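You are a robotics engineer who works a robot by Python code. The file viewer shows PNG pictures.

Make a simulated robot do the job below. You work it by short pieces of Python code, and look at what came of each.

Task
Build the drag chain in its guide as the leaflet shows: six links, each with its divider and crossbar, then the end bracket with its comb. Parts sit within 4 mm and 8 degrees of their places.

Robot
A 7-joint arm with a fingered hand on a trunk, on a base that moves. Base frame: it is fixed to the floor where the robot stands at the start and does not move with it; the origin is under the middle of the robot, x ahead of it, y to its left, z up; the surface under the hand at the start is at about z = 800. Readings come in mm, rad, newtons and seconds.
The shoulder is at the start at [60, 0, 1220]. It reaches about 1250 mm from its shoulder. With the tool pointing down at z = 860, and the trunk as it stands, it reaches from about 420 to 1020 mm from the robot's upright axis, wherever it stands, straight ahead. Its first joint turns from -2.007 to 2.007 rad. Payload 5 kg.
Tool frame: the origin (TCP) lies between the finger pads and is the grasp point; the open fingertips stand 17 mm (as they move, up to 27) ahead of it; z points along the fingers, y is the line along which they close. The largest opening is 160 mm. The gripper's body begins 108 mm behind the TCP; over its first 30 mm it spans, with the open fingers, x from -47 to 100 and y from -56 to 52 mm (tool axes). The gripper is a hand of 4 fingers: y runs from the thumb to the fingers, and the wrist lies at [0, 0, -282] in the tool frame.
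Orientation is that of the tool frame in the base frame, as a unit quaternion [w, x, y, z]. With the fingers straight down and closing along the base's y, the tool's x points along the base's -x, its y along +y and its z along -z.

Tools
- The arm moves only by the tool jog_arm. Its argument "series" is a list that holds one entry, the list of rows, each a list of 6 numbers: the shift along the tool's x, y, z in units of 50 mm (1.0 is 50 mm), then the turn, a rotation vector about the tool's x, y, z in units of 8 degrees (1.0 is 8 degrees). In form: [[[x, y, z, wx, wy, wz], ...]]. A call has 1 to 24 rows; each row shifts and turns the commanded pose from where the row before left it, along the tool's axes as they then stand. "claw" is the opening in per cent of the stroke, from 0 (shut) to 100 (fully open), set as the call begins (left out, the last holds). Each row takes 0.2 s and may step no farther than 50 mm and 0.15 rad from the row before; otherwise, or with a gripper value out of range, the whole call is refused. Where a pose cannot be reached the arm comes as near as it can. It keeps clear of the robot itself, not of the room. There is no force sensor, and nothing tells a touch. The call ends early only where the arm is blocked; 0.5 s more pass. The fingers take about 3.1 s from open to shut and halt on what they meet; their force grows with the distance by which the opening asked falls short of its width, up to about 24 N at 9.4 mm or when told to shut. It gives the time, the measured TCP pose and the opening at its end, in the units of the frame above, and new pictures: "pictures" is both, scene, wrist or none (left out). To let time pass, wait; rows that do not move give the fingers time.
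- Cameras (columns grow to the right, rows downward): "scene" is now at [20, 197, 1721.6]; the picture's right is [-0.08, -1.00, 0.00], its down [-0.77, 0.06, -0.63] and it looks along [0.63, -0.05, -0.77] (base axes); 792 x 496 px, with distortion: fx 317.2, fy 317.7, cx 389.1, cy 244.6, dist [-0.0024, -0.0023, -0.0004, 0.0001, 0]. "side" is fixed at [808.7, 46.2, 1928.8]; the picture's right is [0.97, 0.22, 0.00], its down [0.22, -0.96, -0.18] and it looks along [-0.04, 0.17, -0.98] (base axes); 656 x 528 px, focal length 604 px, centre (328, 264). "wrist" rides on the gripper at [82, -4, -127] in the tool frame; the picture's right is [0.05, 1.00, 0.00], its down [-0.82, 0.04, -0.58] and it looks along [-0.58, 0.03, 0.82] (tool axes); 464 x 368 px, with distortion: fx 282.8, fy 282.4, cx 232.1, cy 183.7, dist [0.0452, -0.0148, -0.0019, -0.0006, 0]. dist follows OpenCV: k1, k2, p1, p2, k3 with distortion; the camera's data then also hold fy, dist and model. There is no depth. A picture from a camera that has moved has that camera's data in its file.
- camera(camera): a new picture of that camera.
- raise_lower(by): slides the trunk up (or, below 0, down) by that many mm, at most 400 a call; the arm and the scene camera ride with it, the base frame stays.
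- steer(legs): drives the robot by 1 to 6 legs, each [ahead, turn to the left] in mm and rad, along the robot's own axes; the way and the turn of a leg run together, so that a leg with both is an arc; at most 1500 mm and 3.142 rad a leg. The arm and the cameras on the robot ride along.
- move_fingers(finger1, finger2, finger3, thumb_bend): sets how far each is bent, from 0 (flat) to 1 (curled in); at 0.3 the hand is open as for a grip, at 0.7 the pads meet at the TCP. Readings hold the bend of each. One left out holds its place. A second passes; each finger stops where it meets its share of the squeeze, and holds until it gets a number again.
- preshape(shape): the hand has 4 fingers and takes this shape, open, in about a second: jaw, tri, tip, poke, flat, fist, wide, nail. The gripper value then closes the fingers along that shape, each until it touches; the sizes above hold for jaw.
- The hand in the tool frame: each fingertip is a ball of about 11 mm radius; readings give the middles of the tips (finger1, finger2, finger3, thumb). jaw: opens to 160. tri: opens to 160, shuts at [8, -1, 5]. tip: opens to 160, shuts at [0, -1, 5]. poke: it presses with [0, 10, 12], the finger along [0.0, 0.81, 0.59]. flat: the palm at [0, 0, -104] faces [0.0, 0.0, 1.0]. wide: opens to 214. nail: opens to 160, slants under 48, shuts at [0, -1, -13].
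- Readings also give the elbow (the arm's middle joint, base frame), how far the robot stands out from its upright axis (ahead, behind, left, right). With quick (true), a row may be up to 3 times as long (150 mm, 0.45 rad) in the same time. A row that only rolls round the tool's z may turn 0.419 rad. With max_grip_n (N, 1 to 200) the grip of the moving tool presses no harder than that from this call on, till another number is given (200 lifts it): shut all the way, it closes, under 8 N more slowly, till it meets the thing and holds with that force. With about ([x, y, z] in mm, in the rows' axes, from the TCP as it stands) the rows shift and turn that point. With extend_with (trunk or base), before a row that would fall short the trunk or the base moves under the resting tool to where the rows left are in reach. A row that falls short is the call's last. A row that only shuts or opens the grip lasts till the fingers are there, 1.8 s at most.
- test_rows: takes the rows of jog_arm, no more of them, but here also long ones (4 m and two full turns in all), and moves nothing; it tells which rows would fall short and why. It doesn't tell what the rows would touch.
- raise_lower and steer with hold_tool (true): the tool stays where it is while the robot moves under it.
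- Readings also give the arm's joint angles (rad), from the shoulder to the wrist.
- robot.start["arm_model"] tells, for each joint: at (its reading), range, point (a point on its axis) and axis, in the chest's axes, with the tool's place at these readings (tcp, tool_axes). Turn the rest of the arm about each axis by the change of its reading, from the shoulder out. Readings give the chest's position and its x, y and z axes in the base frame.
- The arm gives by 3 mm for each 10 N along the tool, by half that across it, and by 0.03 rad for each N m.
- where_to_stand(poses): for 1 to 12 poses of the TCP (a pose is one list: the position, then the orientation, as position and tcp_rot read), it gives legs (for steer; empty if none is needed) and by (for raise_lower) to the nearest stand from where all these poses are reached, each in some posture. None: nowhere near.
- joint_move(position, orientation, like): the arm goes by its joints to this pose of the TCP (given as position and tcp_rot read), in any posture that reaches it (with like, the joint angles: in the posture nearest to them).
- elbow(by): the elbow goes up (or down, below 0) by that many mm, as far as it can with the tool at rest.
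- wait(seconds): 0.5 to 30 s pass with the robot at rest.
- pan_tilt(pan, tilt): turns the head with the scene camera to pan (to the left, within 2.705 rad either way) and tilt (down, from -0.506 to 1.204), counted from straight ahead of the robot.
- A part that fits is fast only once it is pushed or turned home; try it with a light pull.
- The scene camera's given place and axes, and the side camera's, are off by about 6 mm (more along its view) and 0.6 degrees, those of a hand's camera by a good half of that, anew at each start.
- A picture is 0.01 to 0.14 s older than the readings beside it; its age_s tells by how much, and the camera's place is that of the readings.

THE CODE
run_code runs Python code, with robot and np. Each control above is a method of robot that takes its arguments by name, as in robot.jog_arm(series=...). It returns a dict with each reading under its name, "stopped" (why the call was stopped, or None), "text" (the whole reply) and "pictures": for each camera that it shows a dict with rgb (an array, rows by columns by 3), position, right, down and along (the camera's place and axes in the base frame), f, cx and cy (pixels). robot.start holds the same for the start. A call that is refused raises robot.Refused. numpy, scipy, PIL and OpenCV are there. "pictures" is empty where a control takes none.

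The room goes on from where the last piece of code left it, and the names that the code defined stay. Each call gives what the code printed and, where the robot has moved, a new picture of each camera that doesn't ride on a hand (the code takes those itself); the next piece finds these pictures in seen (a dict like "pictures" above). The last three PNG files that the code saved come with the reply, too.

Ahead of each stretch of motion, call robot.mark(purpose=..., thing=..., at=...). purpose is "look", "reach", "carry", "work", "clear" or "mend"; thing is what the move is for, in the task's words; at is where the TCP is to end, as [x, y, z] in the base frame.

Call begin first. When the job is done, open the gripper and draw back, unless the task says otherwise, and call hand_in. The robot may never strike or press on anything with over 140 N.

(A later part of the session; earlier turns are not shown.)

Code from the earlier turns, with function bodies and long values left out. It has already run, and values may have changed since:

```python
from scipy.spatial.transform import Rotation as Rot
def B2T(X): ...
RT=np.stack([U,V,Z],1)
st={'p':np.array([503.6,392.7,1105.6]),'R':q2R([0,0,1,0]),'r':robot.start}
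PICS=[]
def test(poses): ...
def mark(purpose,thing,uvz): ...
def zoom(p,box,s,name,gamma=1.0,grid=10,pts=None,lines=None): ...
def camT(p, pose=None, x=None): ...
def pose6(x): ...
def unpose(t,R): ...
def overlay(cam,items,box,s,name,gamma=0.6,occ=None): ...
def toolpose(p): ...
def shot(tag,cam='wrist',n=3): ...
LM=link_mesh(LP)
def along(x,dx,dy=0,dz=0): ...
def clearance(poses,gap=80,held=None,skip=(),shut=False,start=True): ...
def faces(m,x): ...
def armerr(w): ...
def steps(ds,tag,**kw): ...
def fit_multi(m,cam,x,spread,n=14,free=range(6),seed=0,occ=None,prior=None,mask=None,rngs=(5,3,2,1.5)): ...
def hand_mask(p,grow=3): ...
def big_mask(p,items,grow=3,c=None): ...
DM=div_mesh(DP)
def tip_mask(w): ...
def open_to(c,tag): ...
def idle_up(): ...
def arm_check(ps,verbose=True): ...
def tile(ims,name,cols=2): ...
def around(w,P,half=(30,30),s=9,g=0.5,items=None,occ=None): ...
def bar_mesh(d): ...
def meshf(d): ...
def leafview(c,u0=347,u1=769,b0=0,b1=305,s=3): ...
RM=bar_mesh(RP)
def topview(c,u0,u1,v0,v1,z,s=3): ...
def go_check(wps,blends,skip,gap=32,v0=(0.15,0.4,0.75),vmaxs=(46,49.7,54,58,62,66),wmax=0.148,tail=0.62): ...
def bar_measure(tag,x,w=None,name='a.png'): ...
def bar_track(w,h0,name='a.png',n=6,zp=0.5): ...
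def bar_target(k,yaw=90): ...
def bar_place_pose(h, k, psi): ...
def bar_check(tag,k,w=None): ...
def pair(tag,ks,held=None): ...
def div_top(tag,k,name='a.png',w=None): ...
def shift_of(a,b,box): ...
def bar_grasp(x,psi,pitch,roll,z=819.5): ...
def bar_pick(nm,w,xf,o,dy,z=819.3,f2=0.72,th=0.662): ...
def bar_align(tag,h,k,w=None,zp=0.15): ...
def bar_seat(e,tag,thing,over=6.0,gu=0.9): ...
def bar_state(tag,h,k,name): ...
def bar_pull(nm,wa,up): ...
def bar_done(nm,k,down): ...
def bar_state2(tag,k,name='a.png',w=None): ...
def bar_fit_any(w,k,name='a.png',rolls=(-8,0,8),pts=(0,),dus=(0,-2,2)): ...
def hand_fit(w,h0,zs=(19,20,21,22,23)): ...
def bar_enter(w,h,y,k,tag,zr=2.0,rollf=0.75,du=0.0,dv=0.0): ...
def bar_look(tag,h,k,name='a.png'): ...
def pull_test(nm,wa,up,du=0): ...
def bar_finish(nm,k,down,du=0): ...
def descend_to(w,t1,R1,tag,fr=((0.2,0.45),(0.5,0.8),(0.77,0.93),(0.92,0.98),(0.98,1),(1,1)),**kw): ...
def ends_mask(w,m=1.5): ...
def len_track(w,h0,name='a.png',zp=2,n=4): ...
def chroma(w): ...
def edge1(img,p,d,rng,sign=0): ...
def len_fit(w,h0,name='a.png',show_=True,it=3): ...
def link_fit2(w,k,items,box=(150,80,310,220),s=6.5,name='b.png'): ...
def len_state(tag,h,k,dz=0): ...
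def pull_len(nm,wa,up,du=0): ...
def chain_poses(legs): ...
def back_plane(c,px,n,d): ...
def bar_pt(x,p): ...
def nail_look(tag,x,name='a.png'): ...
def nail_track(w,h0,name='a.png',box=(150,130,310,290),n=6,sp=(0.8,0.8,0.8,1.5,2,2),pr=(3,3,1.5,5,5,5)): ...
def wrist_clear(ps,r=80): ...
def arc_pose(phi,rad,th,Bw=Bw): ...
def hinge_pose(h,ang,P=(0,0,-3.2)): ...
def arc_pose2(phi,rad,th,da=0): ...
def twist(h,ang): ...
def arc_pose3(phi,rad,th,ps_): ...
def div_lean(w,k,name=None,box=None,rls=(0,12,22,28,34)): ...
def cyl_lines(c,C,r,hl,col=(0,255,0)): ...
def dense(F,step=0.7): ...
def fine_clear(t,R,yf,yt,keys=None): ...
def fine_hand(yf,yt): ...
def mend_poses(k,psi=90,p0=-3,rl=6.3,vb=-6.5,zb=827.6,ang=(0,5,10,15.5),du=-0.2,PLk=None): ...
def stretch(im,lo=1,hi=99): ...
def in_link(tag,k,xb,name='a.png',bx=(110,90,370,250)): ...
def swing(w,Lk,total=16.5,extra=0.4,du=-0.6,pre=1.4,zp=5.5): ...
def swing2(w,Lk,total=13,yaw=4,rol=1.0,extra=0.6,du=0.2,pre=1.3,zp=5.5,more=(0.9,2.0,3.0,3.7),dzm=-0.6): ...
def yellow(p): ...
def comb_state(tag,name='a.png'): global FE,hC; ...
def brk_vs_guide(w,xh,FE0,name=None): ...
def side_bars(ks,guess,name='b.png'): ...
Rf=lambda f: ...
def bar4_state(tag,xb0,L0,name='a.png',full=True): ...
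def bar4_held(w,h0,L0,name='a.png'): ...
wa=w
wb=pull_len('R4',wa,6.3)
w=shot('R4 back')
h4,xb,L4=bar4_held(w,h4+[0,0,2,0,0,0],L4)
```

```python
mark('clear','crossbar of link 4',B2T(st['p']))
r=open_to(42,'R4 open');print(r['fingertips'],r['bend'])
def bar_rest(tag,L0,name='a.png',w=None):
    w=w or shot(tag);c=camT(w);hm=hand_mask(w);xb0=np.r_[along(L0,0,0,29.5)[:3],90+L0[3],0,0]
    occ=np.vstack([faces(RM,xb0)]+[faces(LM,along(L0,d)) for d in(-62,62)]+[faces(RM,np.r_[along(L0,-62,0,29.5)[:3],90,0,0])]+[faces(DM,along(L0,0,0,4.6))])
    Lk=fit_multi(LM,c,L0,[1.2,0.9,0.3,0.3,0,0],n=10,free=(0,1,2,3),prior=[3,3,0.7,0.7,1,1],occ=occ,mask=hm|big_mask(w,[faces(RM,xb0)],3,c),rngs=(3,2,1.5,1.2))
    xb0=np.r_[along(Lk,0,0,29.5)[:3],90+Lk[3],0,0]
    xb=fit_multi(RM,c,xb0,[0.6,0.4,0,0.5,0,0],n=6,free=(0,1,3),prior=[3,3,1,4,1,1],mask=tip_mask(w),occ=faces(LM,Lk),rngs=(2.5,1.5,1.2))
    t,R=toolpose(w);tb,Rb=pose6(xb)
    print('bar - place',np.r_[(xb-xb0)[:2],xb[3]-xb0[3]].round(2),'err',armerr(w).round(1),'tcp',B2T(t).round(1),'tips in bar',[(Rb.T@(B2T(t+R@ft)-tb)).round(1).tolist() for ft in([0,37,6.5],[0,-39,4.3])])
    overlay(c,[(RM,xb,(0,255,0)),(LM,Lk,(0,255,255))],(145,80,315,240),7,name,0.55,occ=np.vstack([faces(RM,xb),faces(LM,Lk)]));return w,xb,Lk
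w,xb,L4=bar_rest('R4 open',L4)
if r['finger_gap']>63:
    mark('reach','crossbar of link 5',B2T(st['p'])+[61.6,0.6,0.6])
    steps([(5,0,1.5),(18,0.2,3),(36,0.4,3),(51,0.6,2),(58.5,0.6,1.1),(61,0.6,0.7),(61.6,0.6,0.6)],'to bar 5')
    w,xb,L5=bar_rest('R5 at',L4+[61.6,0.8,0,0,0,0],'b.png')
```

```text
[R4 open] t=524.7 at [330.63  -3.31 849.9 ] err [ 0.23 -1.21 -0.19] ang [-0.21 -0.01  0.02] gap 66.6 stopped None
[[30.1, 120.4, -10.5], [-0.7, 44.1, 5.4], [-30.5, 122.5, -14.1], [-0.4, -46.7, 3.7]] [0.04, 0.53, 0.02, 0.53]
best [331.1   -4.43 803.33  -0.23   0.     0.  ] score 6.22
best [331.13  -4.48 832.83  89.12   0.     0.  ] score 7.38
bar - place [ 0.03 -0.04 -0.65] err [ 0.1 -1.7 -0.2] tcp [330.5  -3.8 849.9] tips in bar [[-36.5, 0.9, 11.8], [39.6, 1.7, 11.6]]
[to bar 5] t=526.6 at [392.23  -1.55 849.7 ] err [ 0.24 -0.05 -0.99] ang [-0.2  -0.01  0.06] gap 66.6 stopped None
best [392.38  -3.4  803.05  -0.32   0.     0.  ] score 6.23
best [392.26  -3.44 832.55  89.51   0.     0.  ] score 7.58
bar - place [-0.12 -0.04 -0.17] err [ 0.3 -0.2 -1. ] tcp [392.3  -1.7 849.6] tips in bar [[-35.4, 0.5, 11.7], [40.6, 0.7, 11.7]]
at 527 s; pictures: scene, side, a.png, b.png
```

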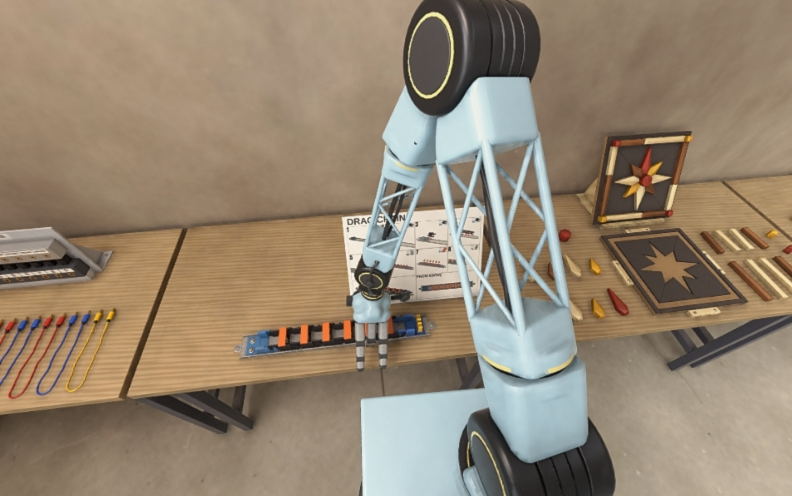

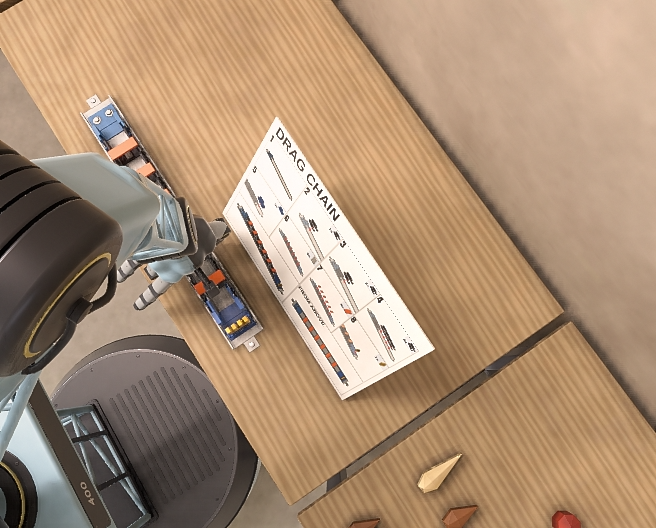

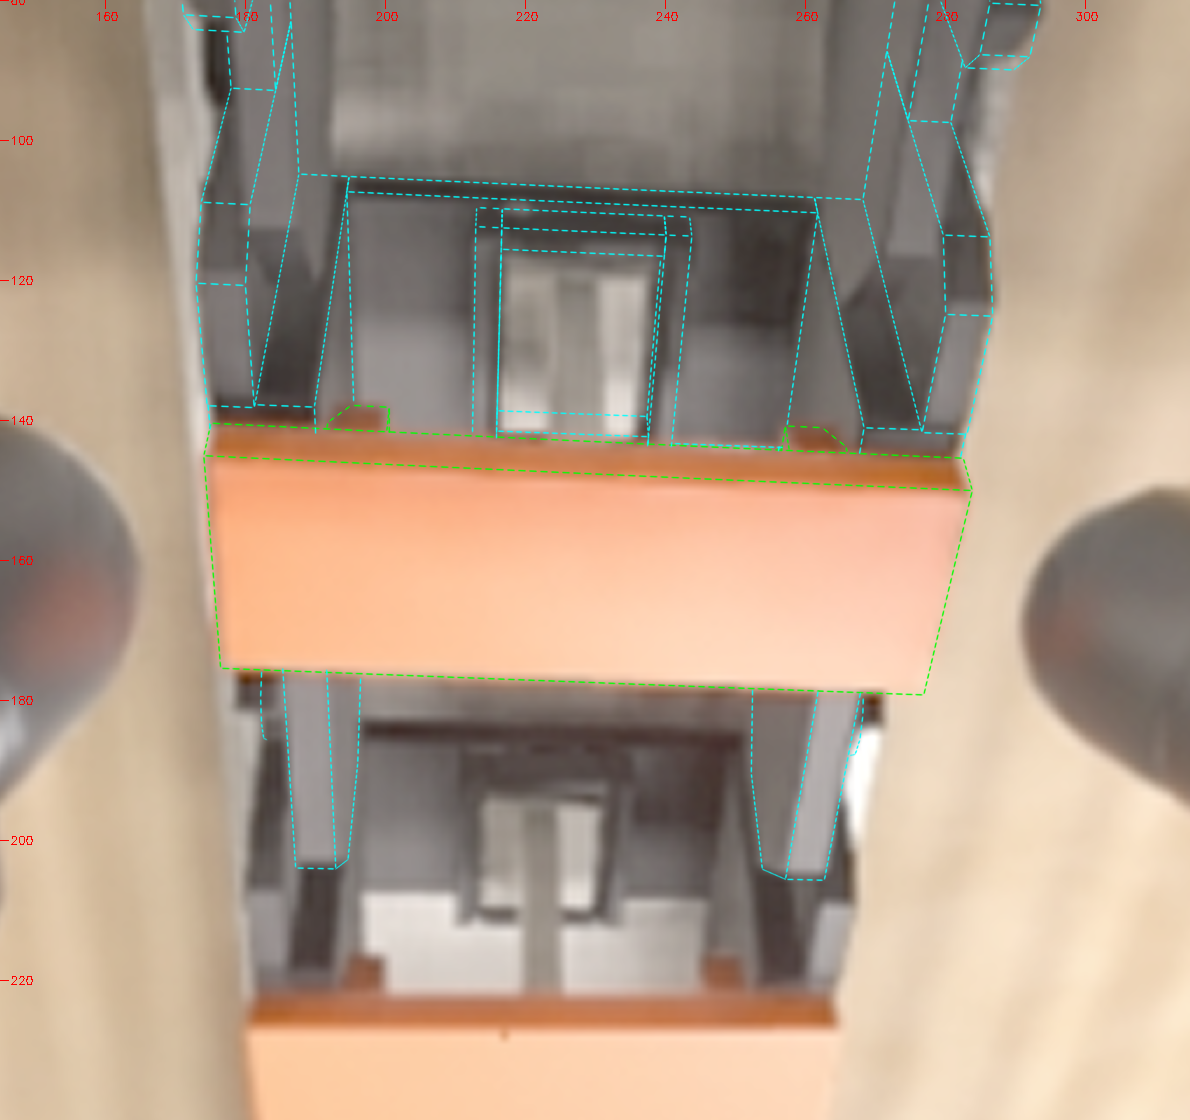

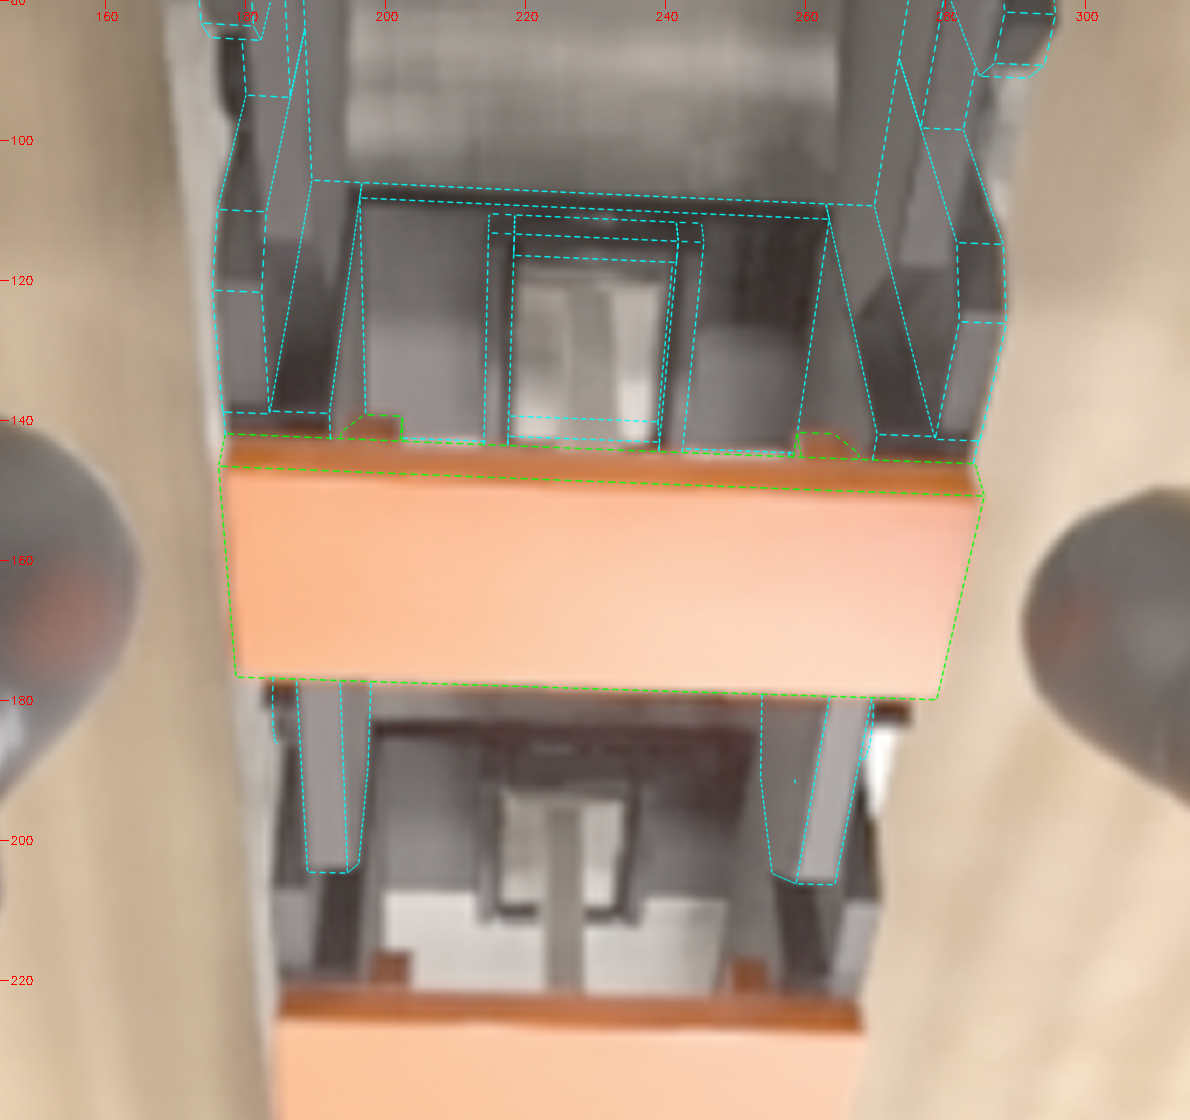

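```python
w5at=w;xb5=xb.copy();L5r=L5.copy()
wbk=[p for p in PICS if p['tag']=='R4 back'][-1];wov=[p for p in PICS if p['tag']=='R4 over'][-1]
ims=[]
for p in(wov,wa,wb,wbk):
    ims+=[zoom(p,(165,112,205,192),9,None,0.5,10),zoom(p,(250,112,290,192),9,None,0.5,10)]
tile(ims,'a.png',4)
for p,dz,pt in((wa,0,0),(wb,3.2,3),(wbk,0,0)):
    c=camT(p);L0=np.array([330.6,-3.8,802.8+dz,-0.2,pt,0]);xb0=np.r_[along(L0,0,0,29.5)[:3],90,0,pt]
    occ=np.vstack([faces(RM,xb0)]+[faces(LM,np.array([330.6+d,-3.5,802.8,0,0,0])) for d in(-62,62)]+[faces(DM,along(L0,0,0,4.6))])
    Lk=fit_multi(LM,c,L0,[1,0.6,0.7,0.3,1.5,0],n=14,free=(0,1,2,3,4),prior=[3,3,1.5,0.7,3,1],occ=occ,mask=hand_mask(p)|big_mask(p,[faces(RM,xb0)],2,c),rngs=(3,2,1.5,1.2))
    t,R=pose6(Lk);Rz=Rot.from_rotvec([0,0,np.pi/2]).as_matrix();xb0=unpose(t+R@[0,0,29.5],R@Rz)
    y_=fit_multi(RM,c,xb0,[0.6,0.4,0,0.5,0,0],n=6,free=(0,1,3),prior=[3,3,1,4,1,1],mask=ends_mask(p,4),occ=faces(LM,Lk),rngs=(2.5,1.5,1.2))
    tt,RR=toolpose(p);print(p['tag'],'bar - place',(y_-xb0)[[0,1,3]].round(2),'tips over wall',[round(float((R.T@(B2T(tt+RR@np.array(p['r']['fingertips'][i]))-t))[2]-36.2),1) for i in(1,3)])
```

```text
best [330.26  -3.97 802.19  -0.34   0.99   0.  ] score 5.97
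best [330.15  -3.79 831.68  89.01   0.     0.99] score 7.58
R4 press bar - place [-0.62  0.19 -0.65] tips over wall [4.6, 4.0]
best [328.81  -2.99 806.48  -0.48   4.1    0.  ] score 6.06
best [331.72  -2.75 835.9   89.12   0.     4.1 ] score 7.40
R4 pull bar - place [ 0.8   0.25 -0.41] tips over wall [5.9, 4.6]
best [330.69  -4.26 803.45  -0.3    0.59   0.  ] score 6.06
best [330.73  -4.16 832.95  89.27   0.     0.59] score 7.44
R4 back bar - place [-0.26  0.1  -0.42] tips over wall [6.2, 5.0]
at 527 s; pictures: a.png
```

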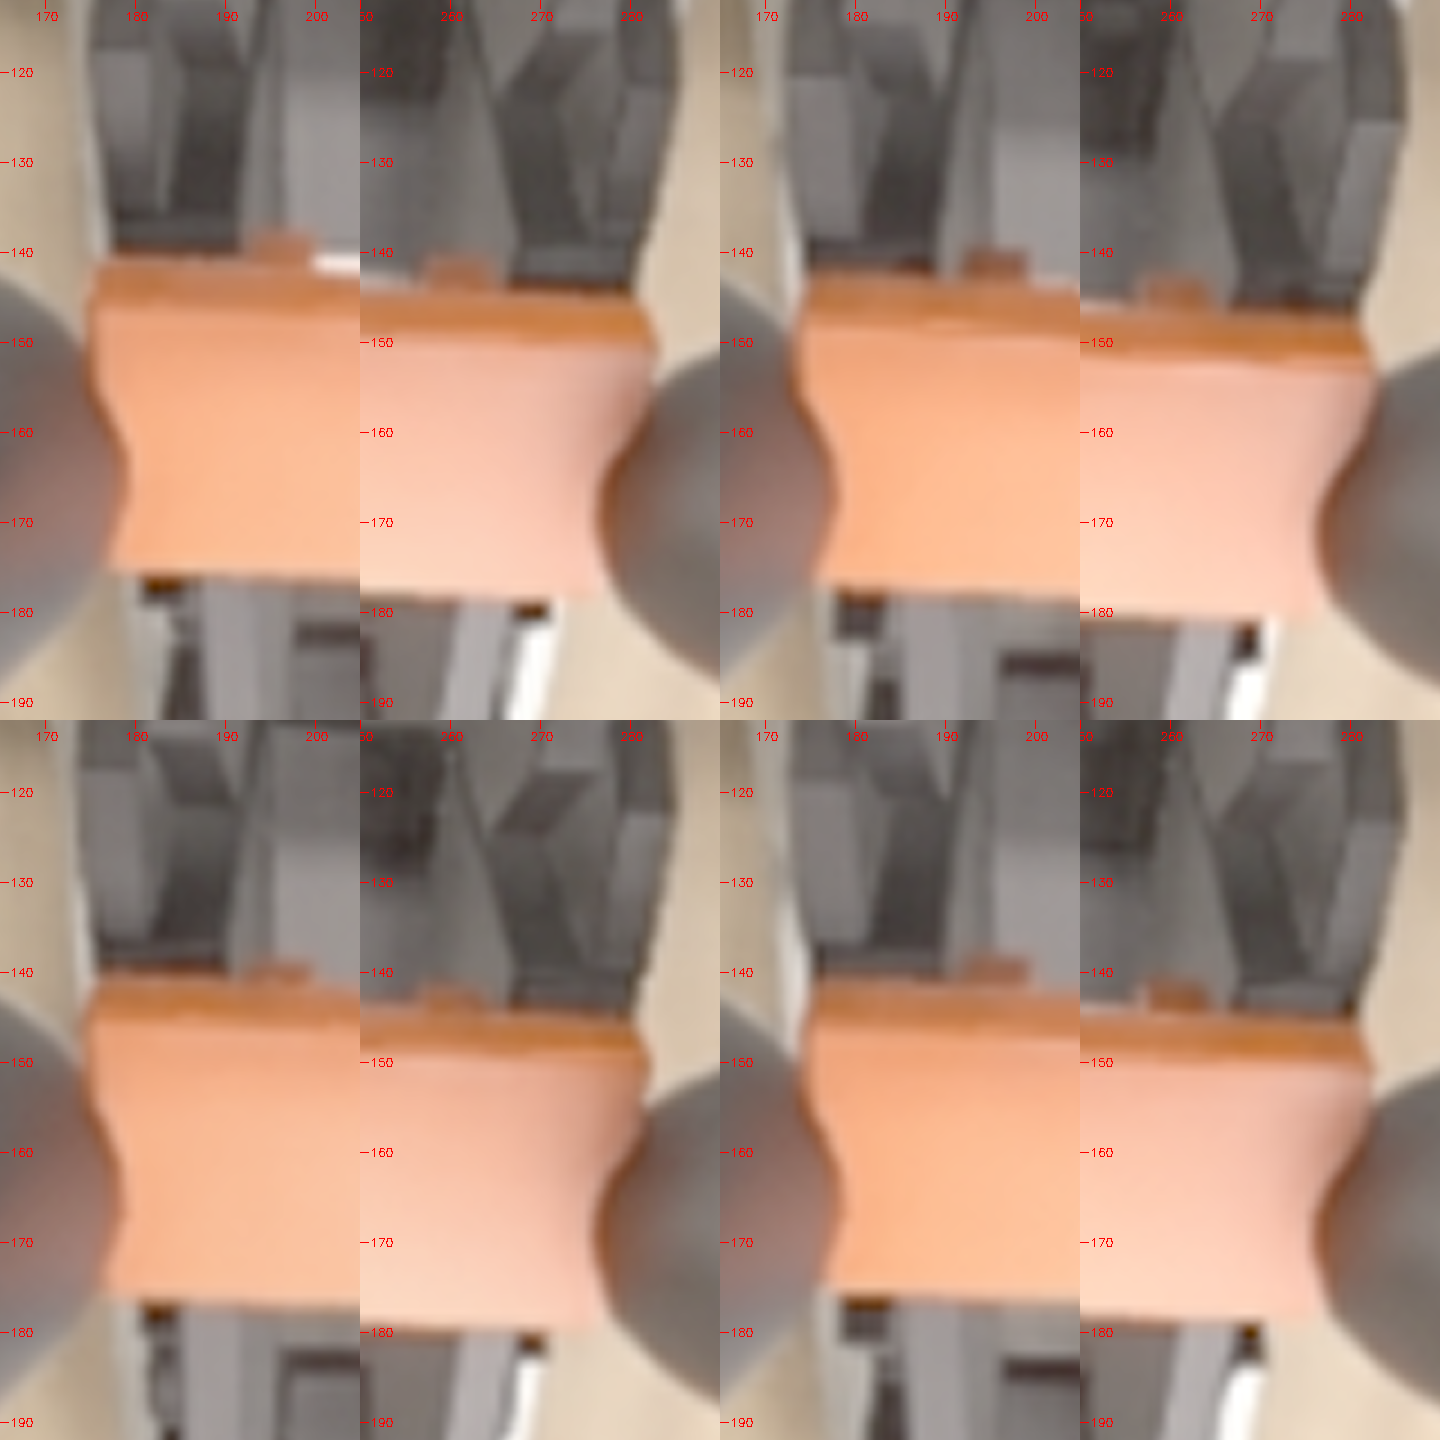

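```python
import inspect
print(st['p'], B2T(st['p']) if True else '')
print(L5r)
```

```text
[514.66 195.   850.69] [392.    -1.5  850.69]
[392.38  -3.4  803.05  -0.32   0.     0.  ]
at 527 s; pictures: none, as the robot has not moved
```

```python
w,xb5,L5n=bar_rest('bar5 before pinch',L5r,'a.png')
print(xb5.round(2),L5n.round(2), w['r']['fingertips'])
zoom(w,(0,0,464,368),2.2,'b.png',0.6)
```

```text
best [392.34  -3.4  803.17  -0.32   0.     0.  ] score 6.27
best [392.36  -3.28 832.67  89.53   0.     0.  ] score 7.57
bar - place [ 0.02  0.12 -0.15] err [ 0.3 -0.2 -1. ] tcp [392.3  -1.7 849.6] tips in bar [[-35.6, 0.6, 11.6], [40.5, 0.8, 11.5]]
[392.36  -3.28 832.67  89.53   0.     0.  ] [392.34  -3.4  803.17  -0.32   0.     0.  ] [[30.2, 122.1, -12.7], [-0.7, 44.1, 5.4], [-29.7, 124.3, -15.5], [-0.4, -46.7, 3.7]]
at 527 s; pictures: a.png, b.png
```

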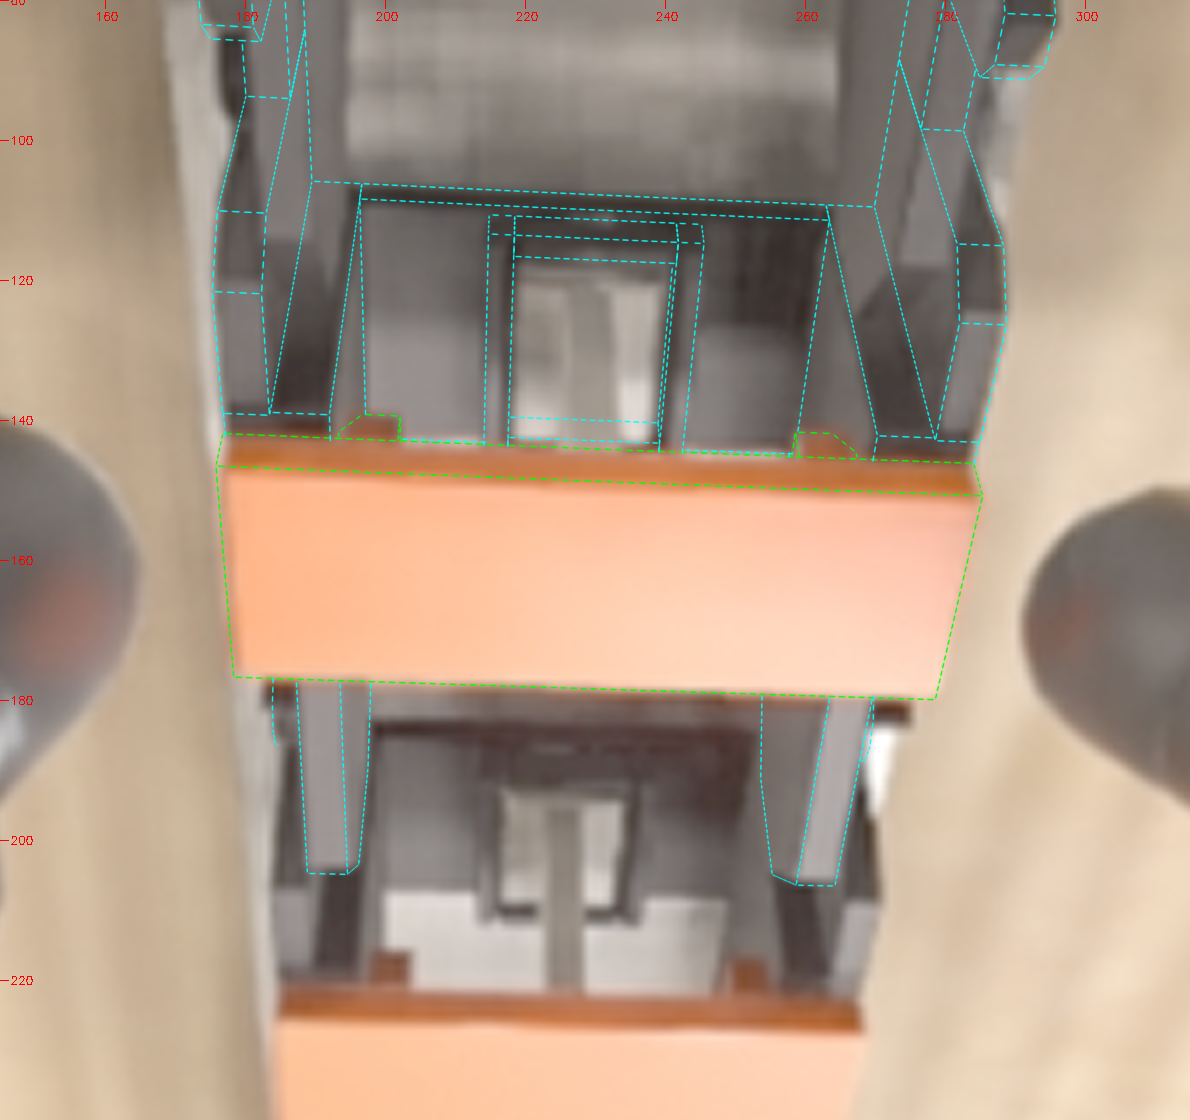

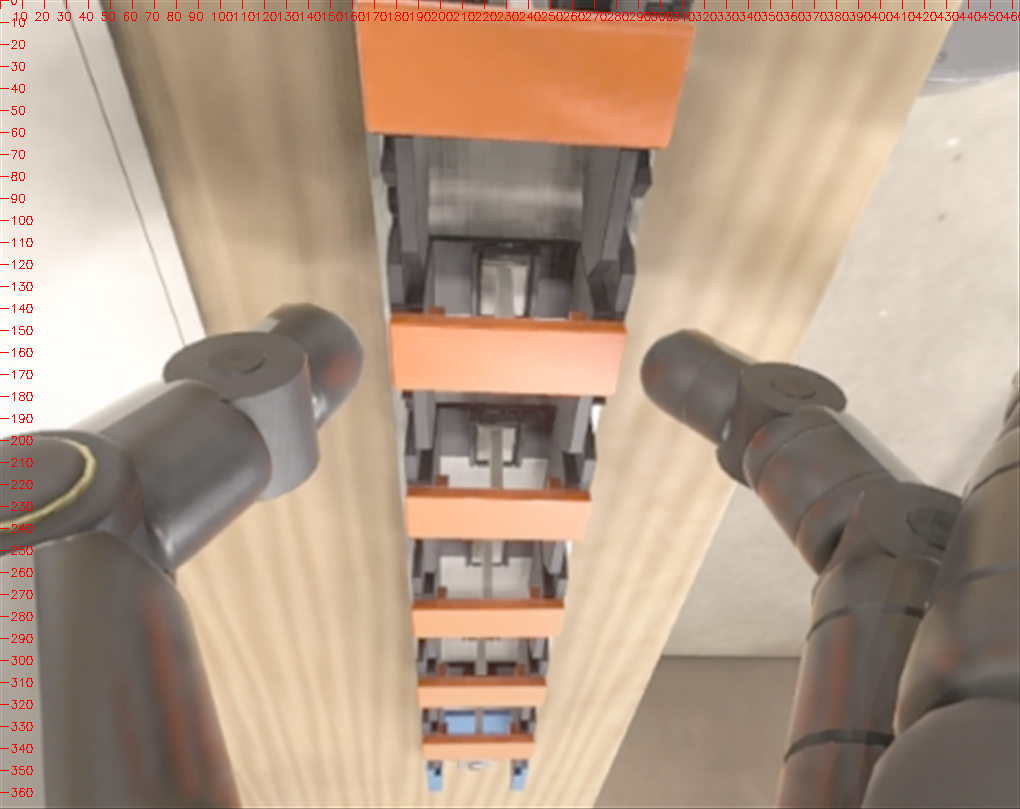

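```python
mark('work','crossbar of link 5',(392.3,-4,855))
r=steps([(0.2,-2.2,1.4)],'bar5 pinch',claw=36,max_grip_n=6)
r=open_to(0,'bar5 pinch shut')
print(r['fingertips'])
wa,xb5,L5n=bar_rest('bar5 pinched',L5n,'a.png')
```

```text
[bar5 pinch] t=527.2 at [391.59  -4.08 851.1 ] err [-0.61 -0.38 -0.99] ang [-0.21 -0.01  0.02] gap 61.9 stopped None
[bar5 pinch shut] t=528.4 at [391.66  -4.01 851.2 ] err [-0.54 -0.31 -0.89] ang [-0.16 -0.12  0.06] gap 51.4 stopped None
[[30.4, 111.0, -4.6], [-0.4, 34.4, 6.1], [-30.1, 114.8, -7.3], [-0.4, -38.6, 4.0]]
best [392.4   -5.01 802.66  -0.02   0.     0.  ] score 6.09
best [392.36  -4.88 832.16  89.83   0.     0.  ] score 8.06
bar - place [-0.04  0.12 -0.15] err [-0.9 -1.  -0.6] tcp [391.3  -4.7 851.5] tips in bar [[-37.0, 1.8, 14.0], [39.0, 1.6, 13.8]]
at 528 s; pictures: scene, side, a.png
```

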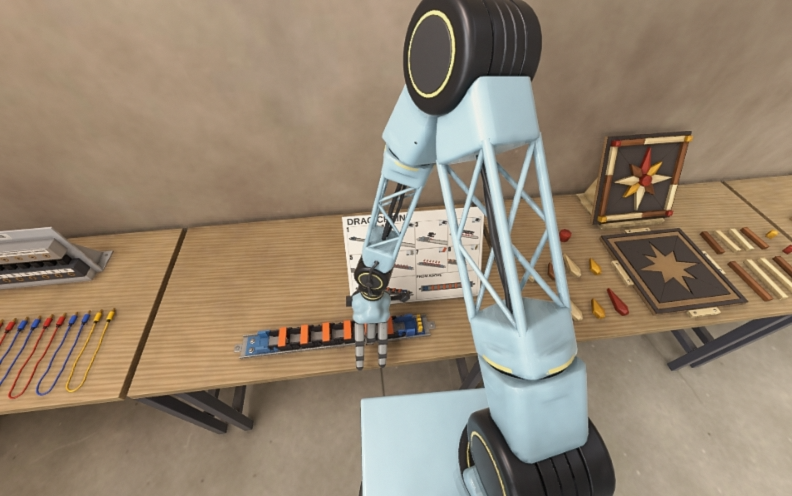

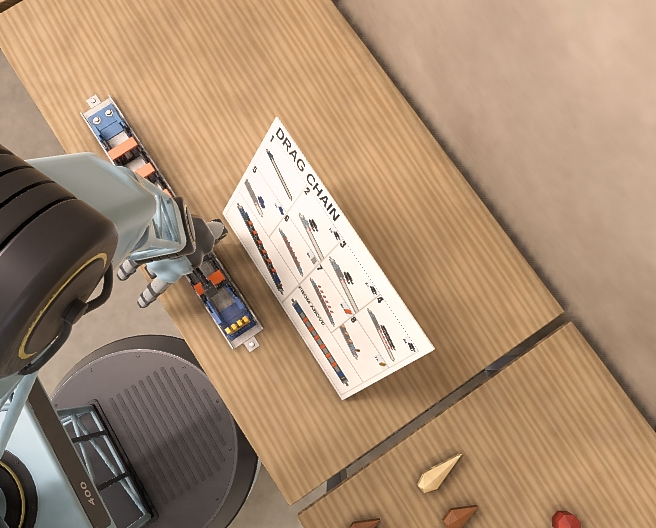

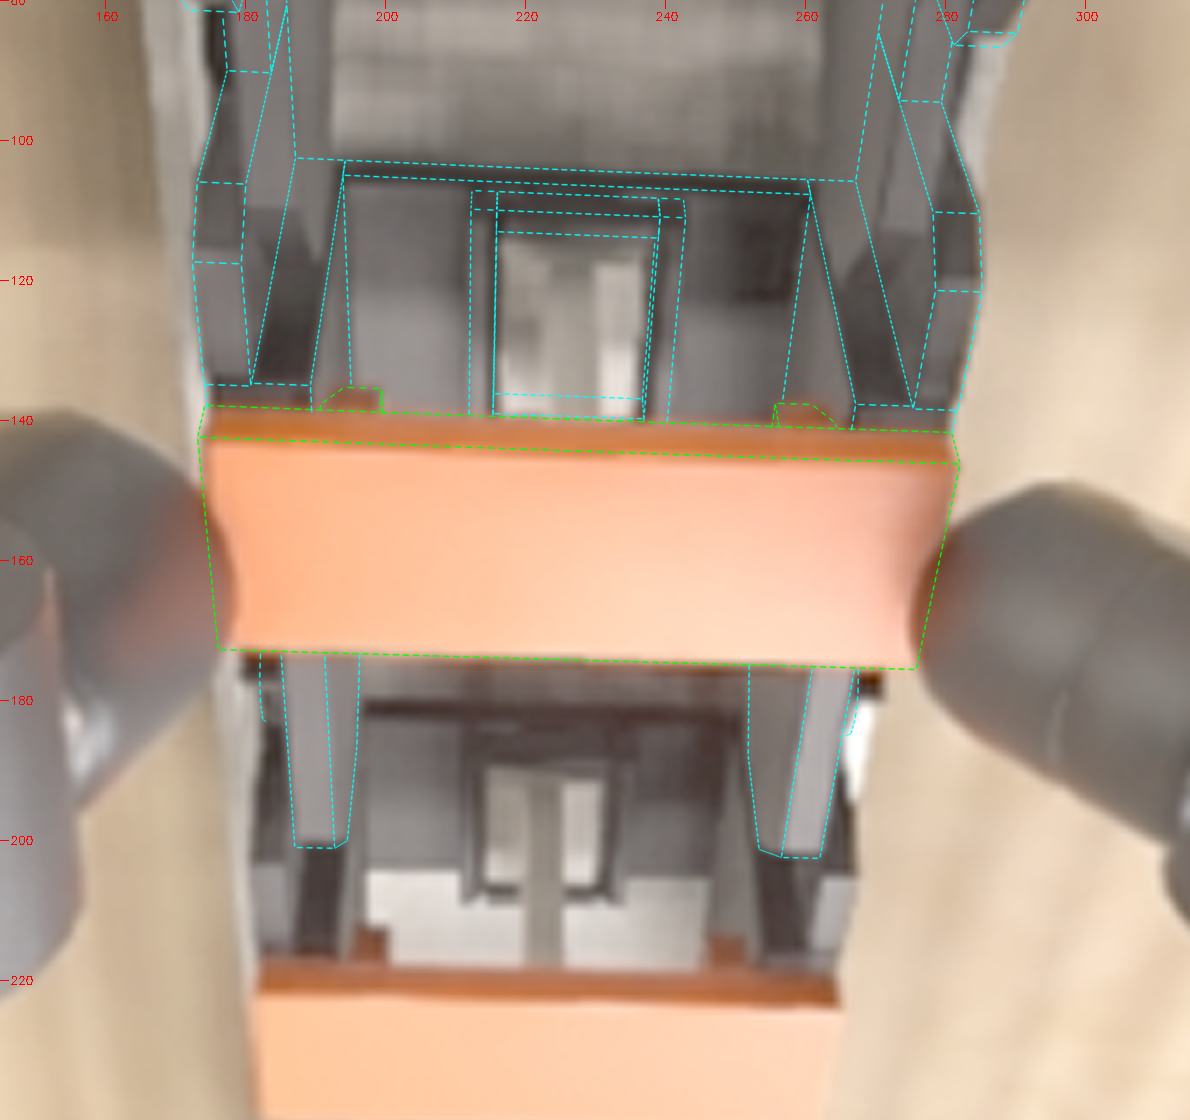

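```python
wb=pull_len('bar5',wa,3.2)
```

```text
[bar5 pull] t=529.5 at [391.27  -5.2  853.9 ] err [-0.93 -1.5  -1.39] ang [-0.16 -0.12  0.06] gap 51.1 stopped None
hand rose 2.4 [[30.2, 94.8, 3.8], [-0.4, 34.4, 6.1], [-30.1, 96.3, 3.9], [-0.4, -38.6, 4.0]]
bar lug L [ 0.99  0.8  -0.8 ]
bar lug R [ 0.99 -0.4  -0.8 ]
link L [ 0.99  0.6  -0.8 ]
link R [ 0.93  0.   -0.6 ]
link far [ 0.94 -0.4   0.4 ]
link far R [ 0.89 -0.6   0.4 ]
prev bar [ 0.99 -0.8  -1.6 ]
at 530 s; pictures: scene, side, b.png
```

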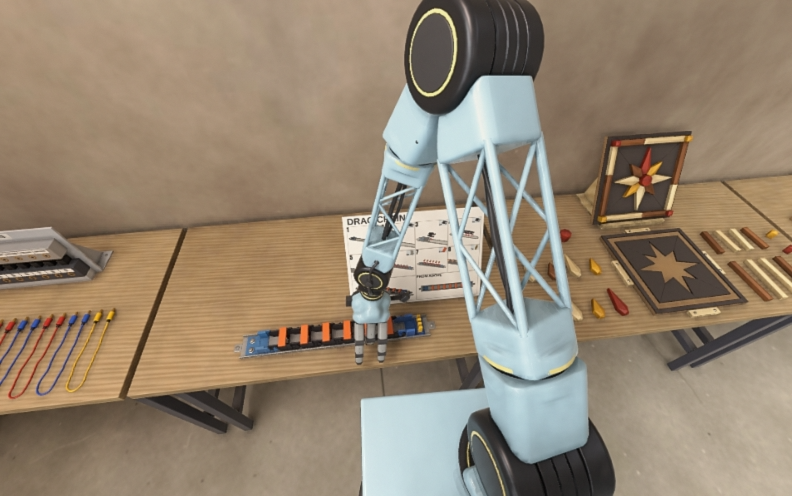

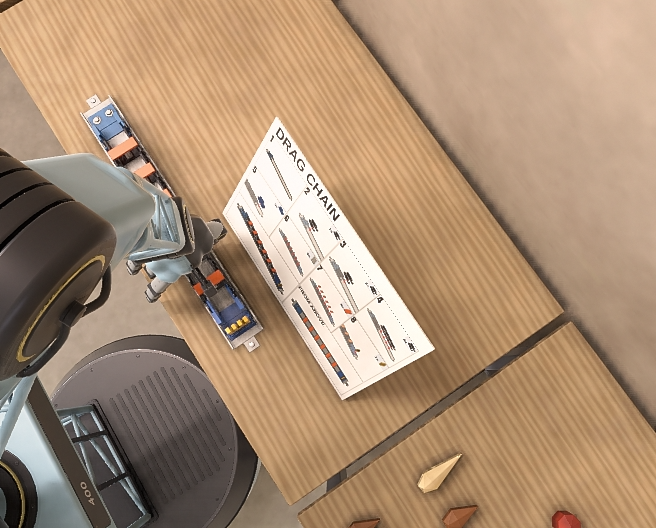

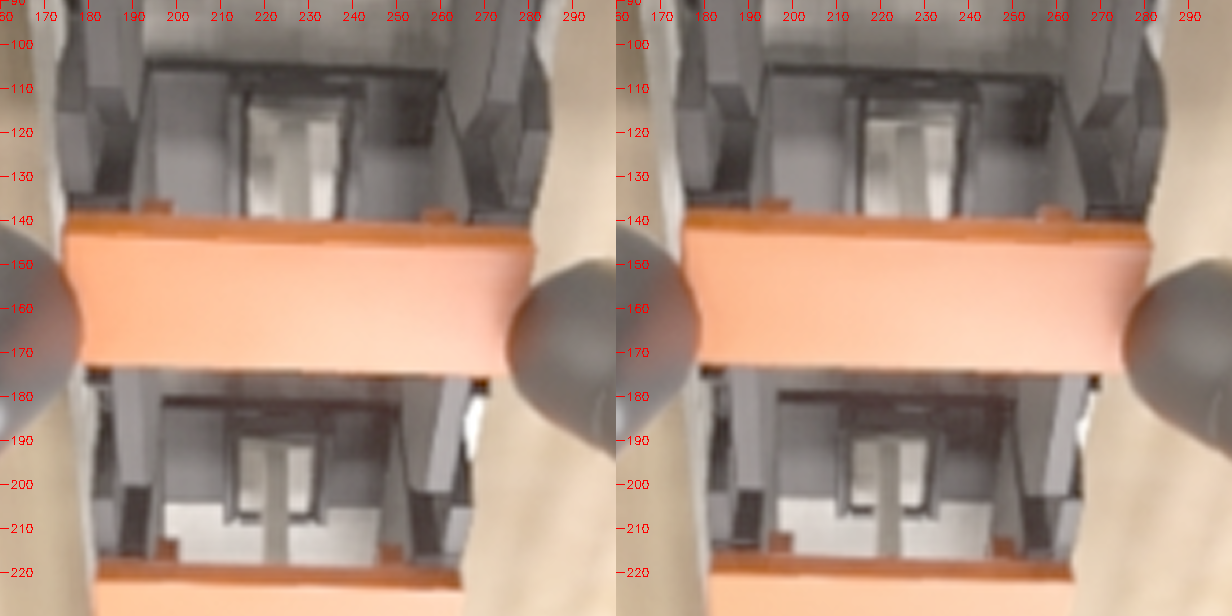

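```python
r=steps([(0.1,0.2,-1.6),(0.2,0.5,-2.7),(0.2,0.7,-3.1)],'bar5 down')
wc,xb5,L5m=bar_rest('bar5 down',L5n,'a.png')
for n_,box in(('bar lug L',(188,132,204,146)),('link L',(172,112,195,134)),('link R',(262,118,284,138)),('link far',(182,185,200,208)),('prev bar',(180,212,270,232))): print(n_,shift_of(wa,wc,box))
```

```text
[bar5 down] t=530.5 at [390.94  -4.41 851.3 ] err [-1.46 -1.41 -0.89] ang [-0.21 -0.01  0.02] gap 51.4 stopped None
best [392.54  -5.11 802.37  -0.18   0.     0.  ] score 6.04
best [392.4   -5.03 831.87  89.8    0.     0.  ] score 8.12
bar - place [-0.14  0.08 -0.01] err [-0.7 -1.6 -0.8] tcp [391.6  -4.6 851.4] tips in bar [[-36.7, 1.5, 14.2], [39.3, 1.3, 14.0]]
bar lug L [0.99 0.6  0.2 ]
link L [0.99 0.4  0.2 ]
link R [0.97 0.4  0.2 ]
link far [ 0.97 -0.4   0.6 ]
prev bar [ 1.  -0.6  0.8]
at 531 s; pictures: scene, side, a.png
```

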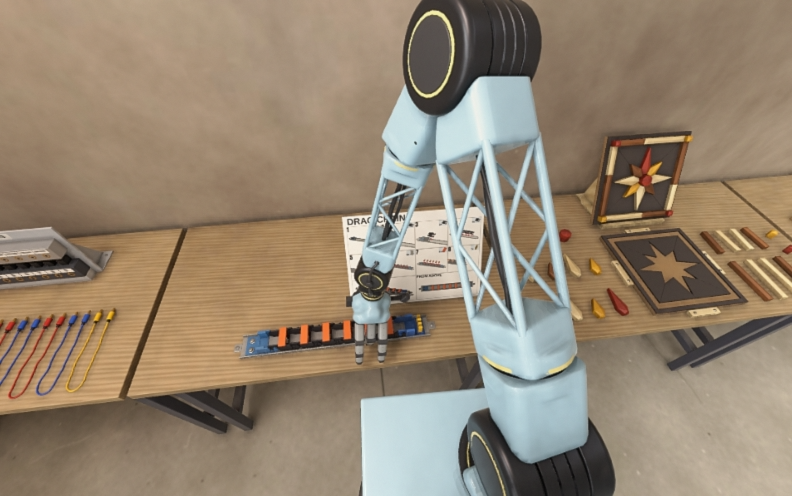

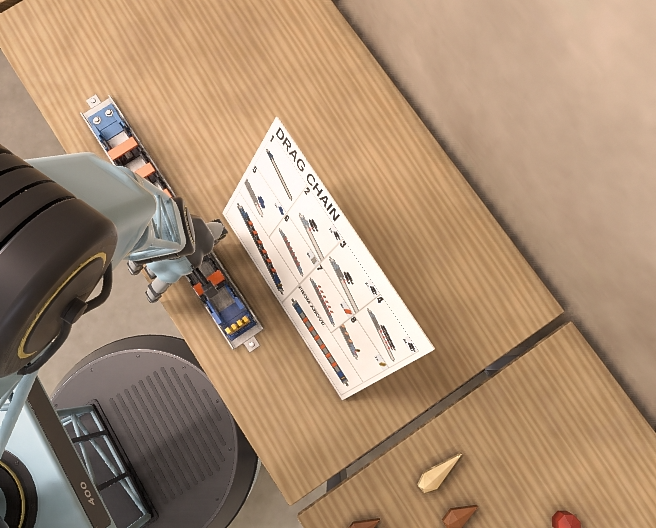

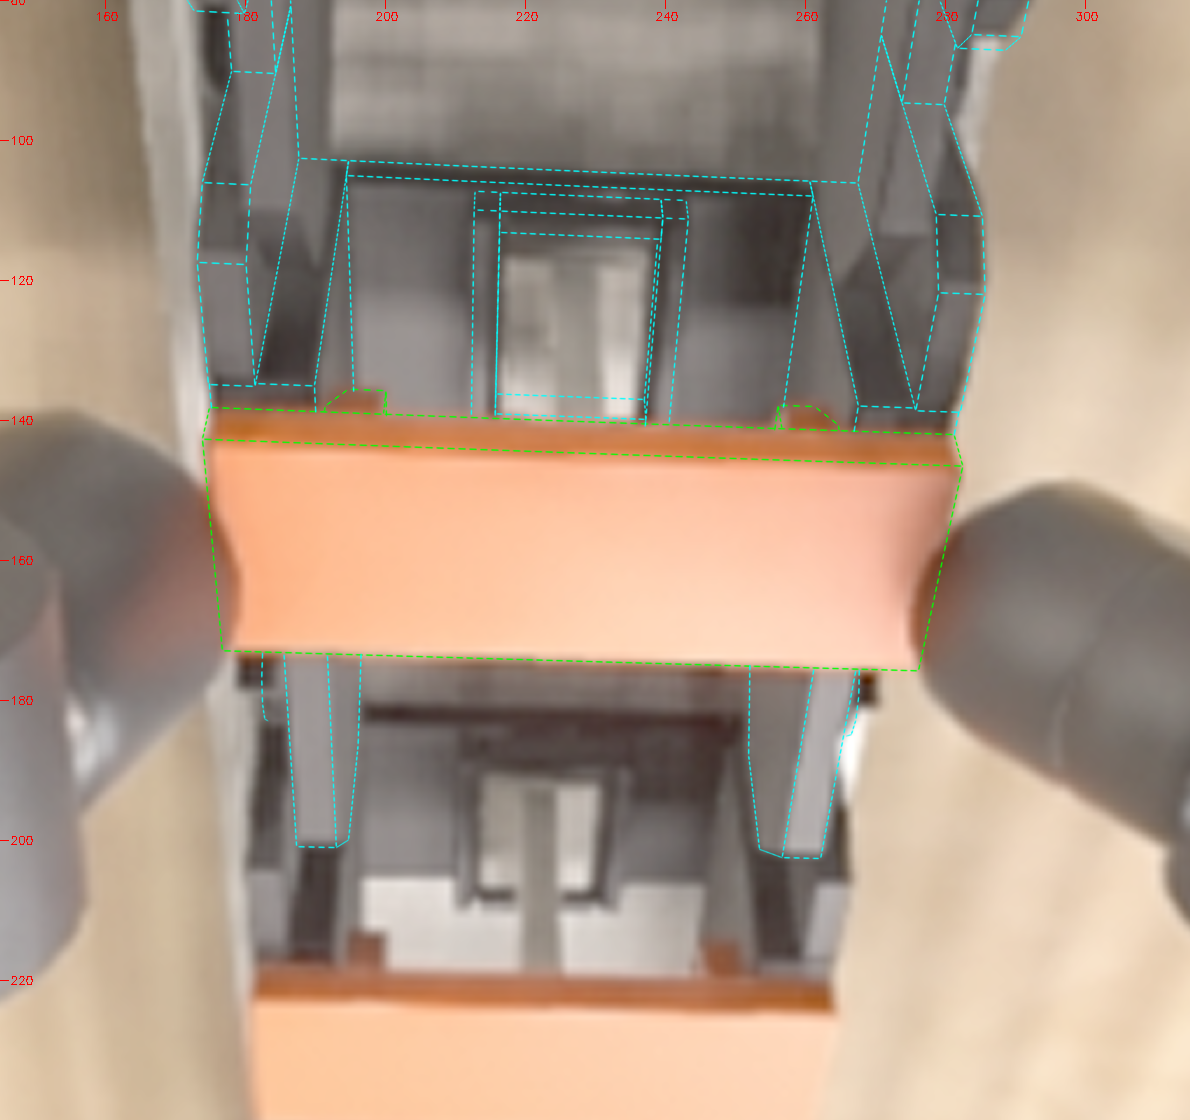

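```python
r=steps([(0.1,0.9,0),(0.2,1.5,0)],'bar5 centre')
wd,xb5,L5m=bar_rest('bar5 centred',L5m,'a.png')
```

```text
[bar5 centre] t=531.2 at [390.48  -3.48 851.4 ] err [-2.12 -1.98 -0.79] ang [-0.17 -0.12 -0.09] gap 51.1 stopped None
best [392.45  -3.25 802.99  -0.03   0.     0.  ] score 5.97
best [392.43  -3.26 832.49  89.83   0.     0.  ] score 7.81
bar - place [-0.02 -0.01 -0.14] err [-1.2 -1.2 -0.1] tcp [391.4  -2.7 852.1] tips in bar [[-36.6, 1.8, 14.3], [39.5, 1.5, 14.2]]
at 531 s; pictures: scene, side, a.png
```

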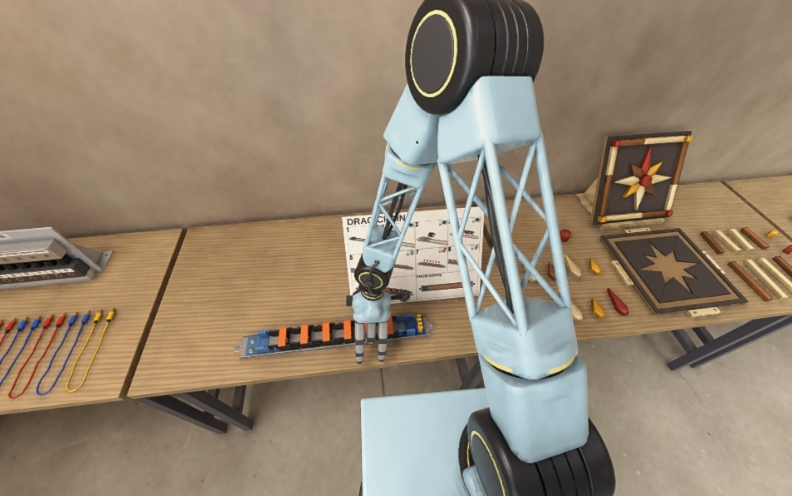

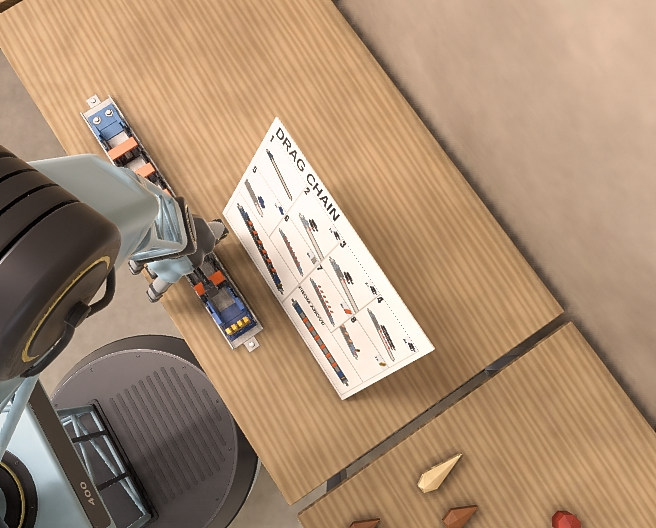

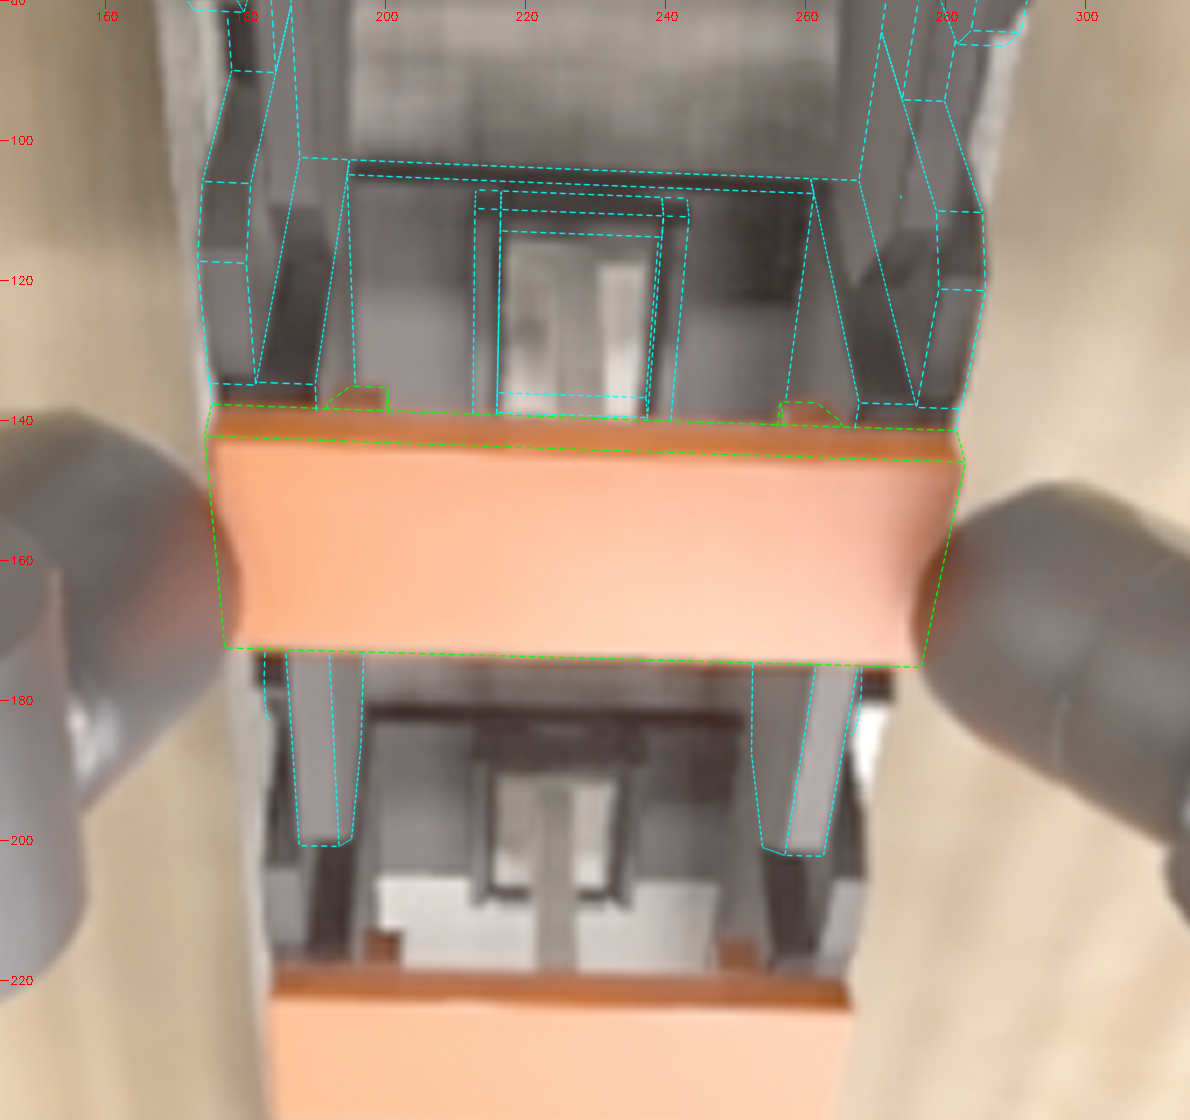

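```python
p0=st['p'].copy()
ds=[(8,-0.2,0),(28,-0.6,-0.3),(48,-1,-0.6),(57.5,-1.2,-0.8),(60.5,-1.2,-0.9)]
ps=[(p0+RT@np.array(d,float),st['R']) for d in ds]
print(test(ps)); print(arm_check(ps)[:2]); print(st['r']['joints'] if 'joints' in st['r'] else st['r'].keys())
print(clearance(ps,gap=66,skip=('chain','comb','guide end')))
```

```text
every row is in reach
fingertips at the last pose, as now bent (base frame): [[513.0, 63.0, 846.0], [532.0, 127.0, 846.0], [469.0, 103.0, 852.0], [583.0, 181.0, 845.0]]
forearm (177.7, 0) end q [-0.06  0.68  0.29  2.43  2.26 -0.07  1.13] margin [1.79 0.99 2.26 0.13 0.56 1.9  1.81] min|j6| 0.07 max step [0.04 0.   0.01 0.02 0.02 0.01 0.02] elbow [ 581.  -39. 1582.]
(177.7, np.float64(0.13246969394426777))
dict_keys(['stopped', 'text', 'time', 'position', 'tcp_rot', 'finger_gap', 'shape', 'bend', 'fingertips', 'joint angles', 'elbow', "joints allow a turn about the tool's z of", 'trunk travel left (down, up)', 'robot x, y, heading', 'stands out', 'chest position', 'chest axes', 'head pan, tilt', 'pictures'])
{'leaflet': (48.6, 0, [0.0, -46.0, 4.0]), 'forearm': (177.5, 0, None)}
at 531 s; pictures: scene, side
```

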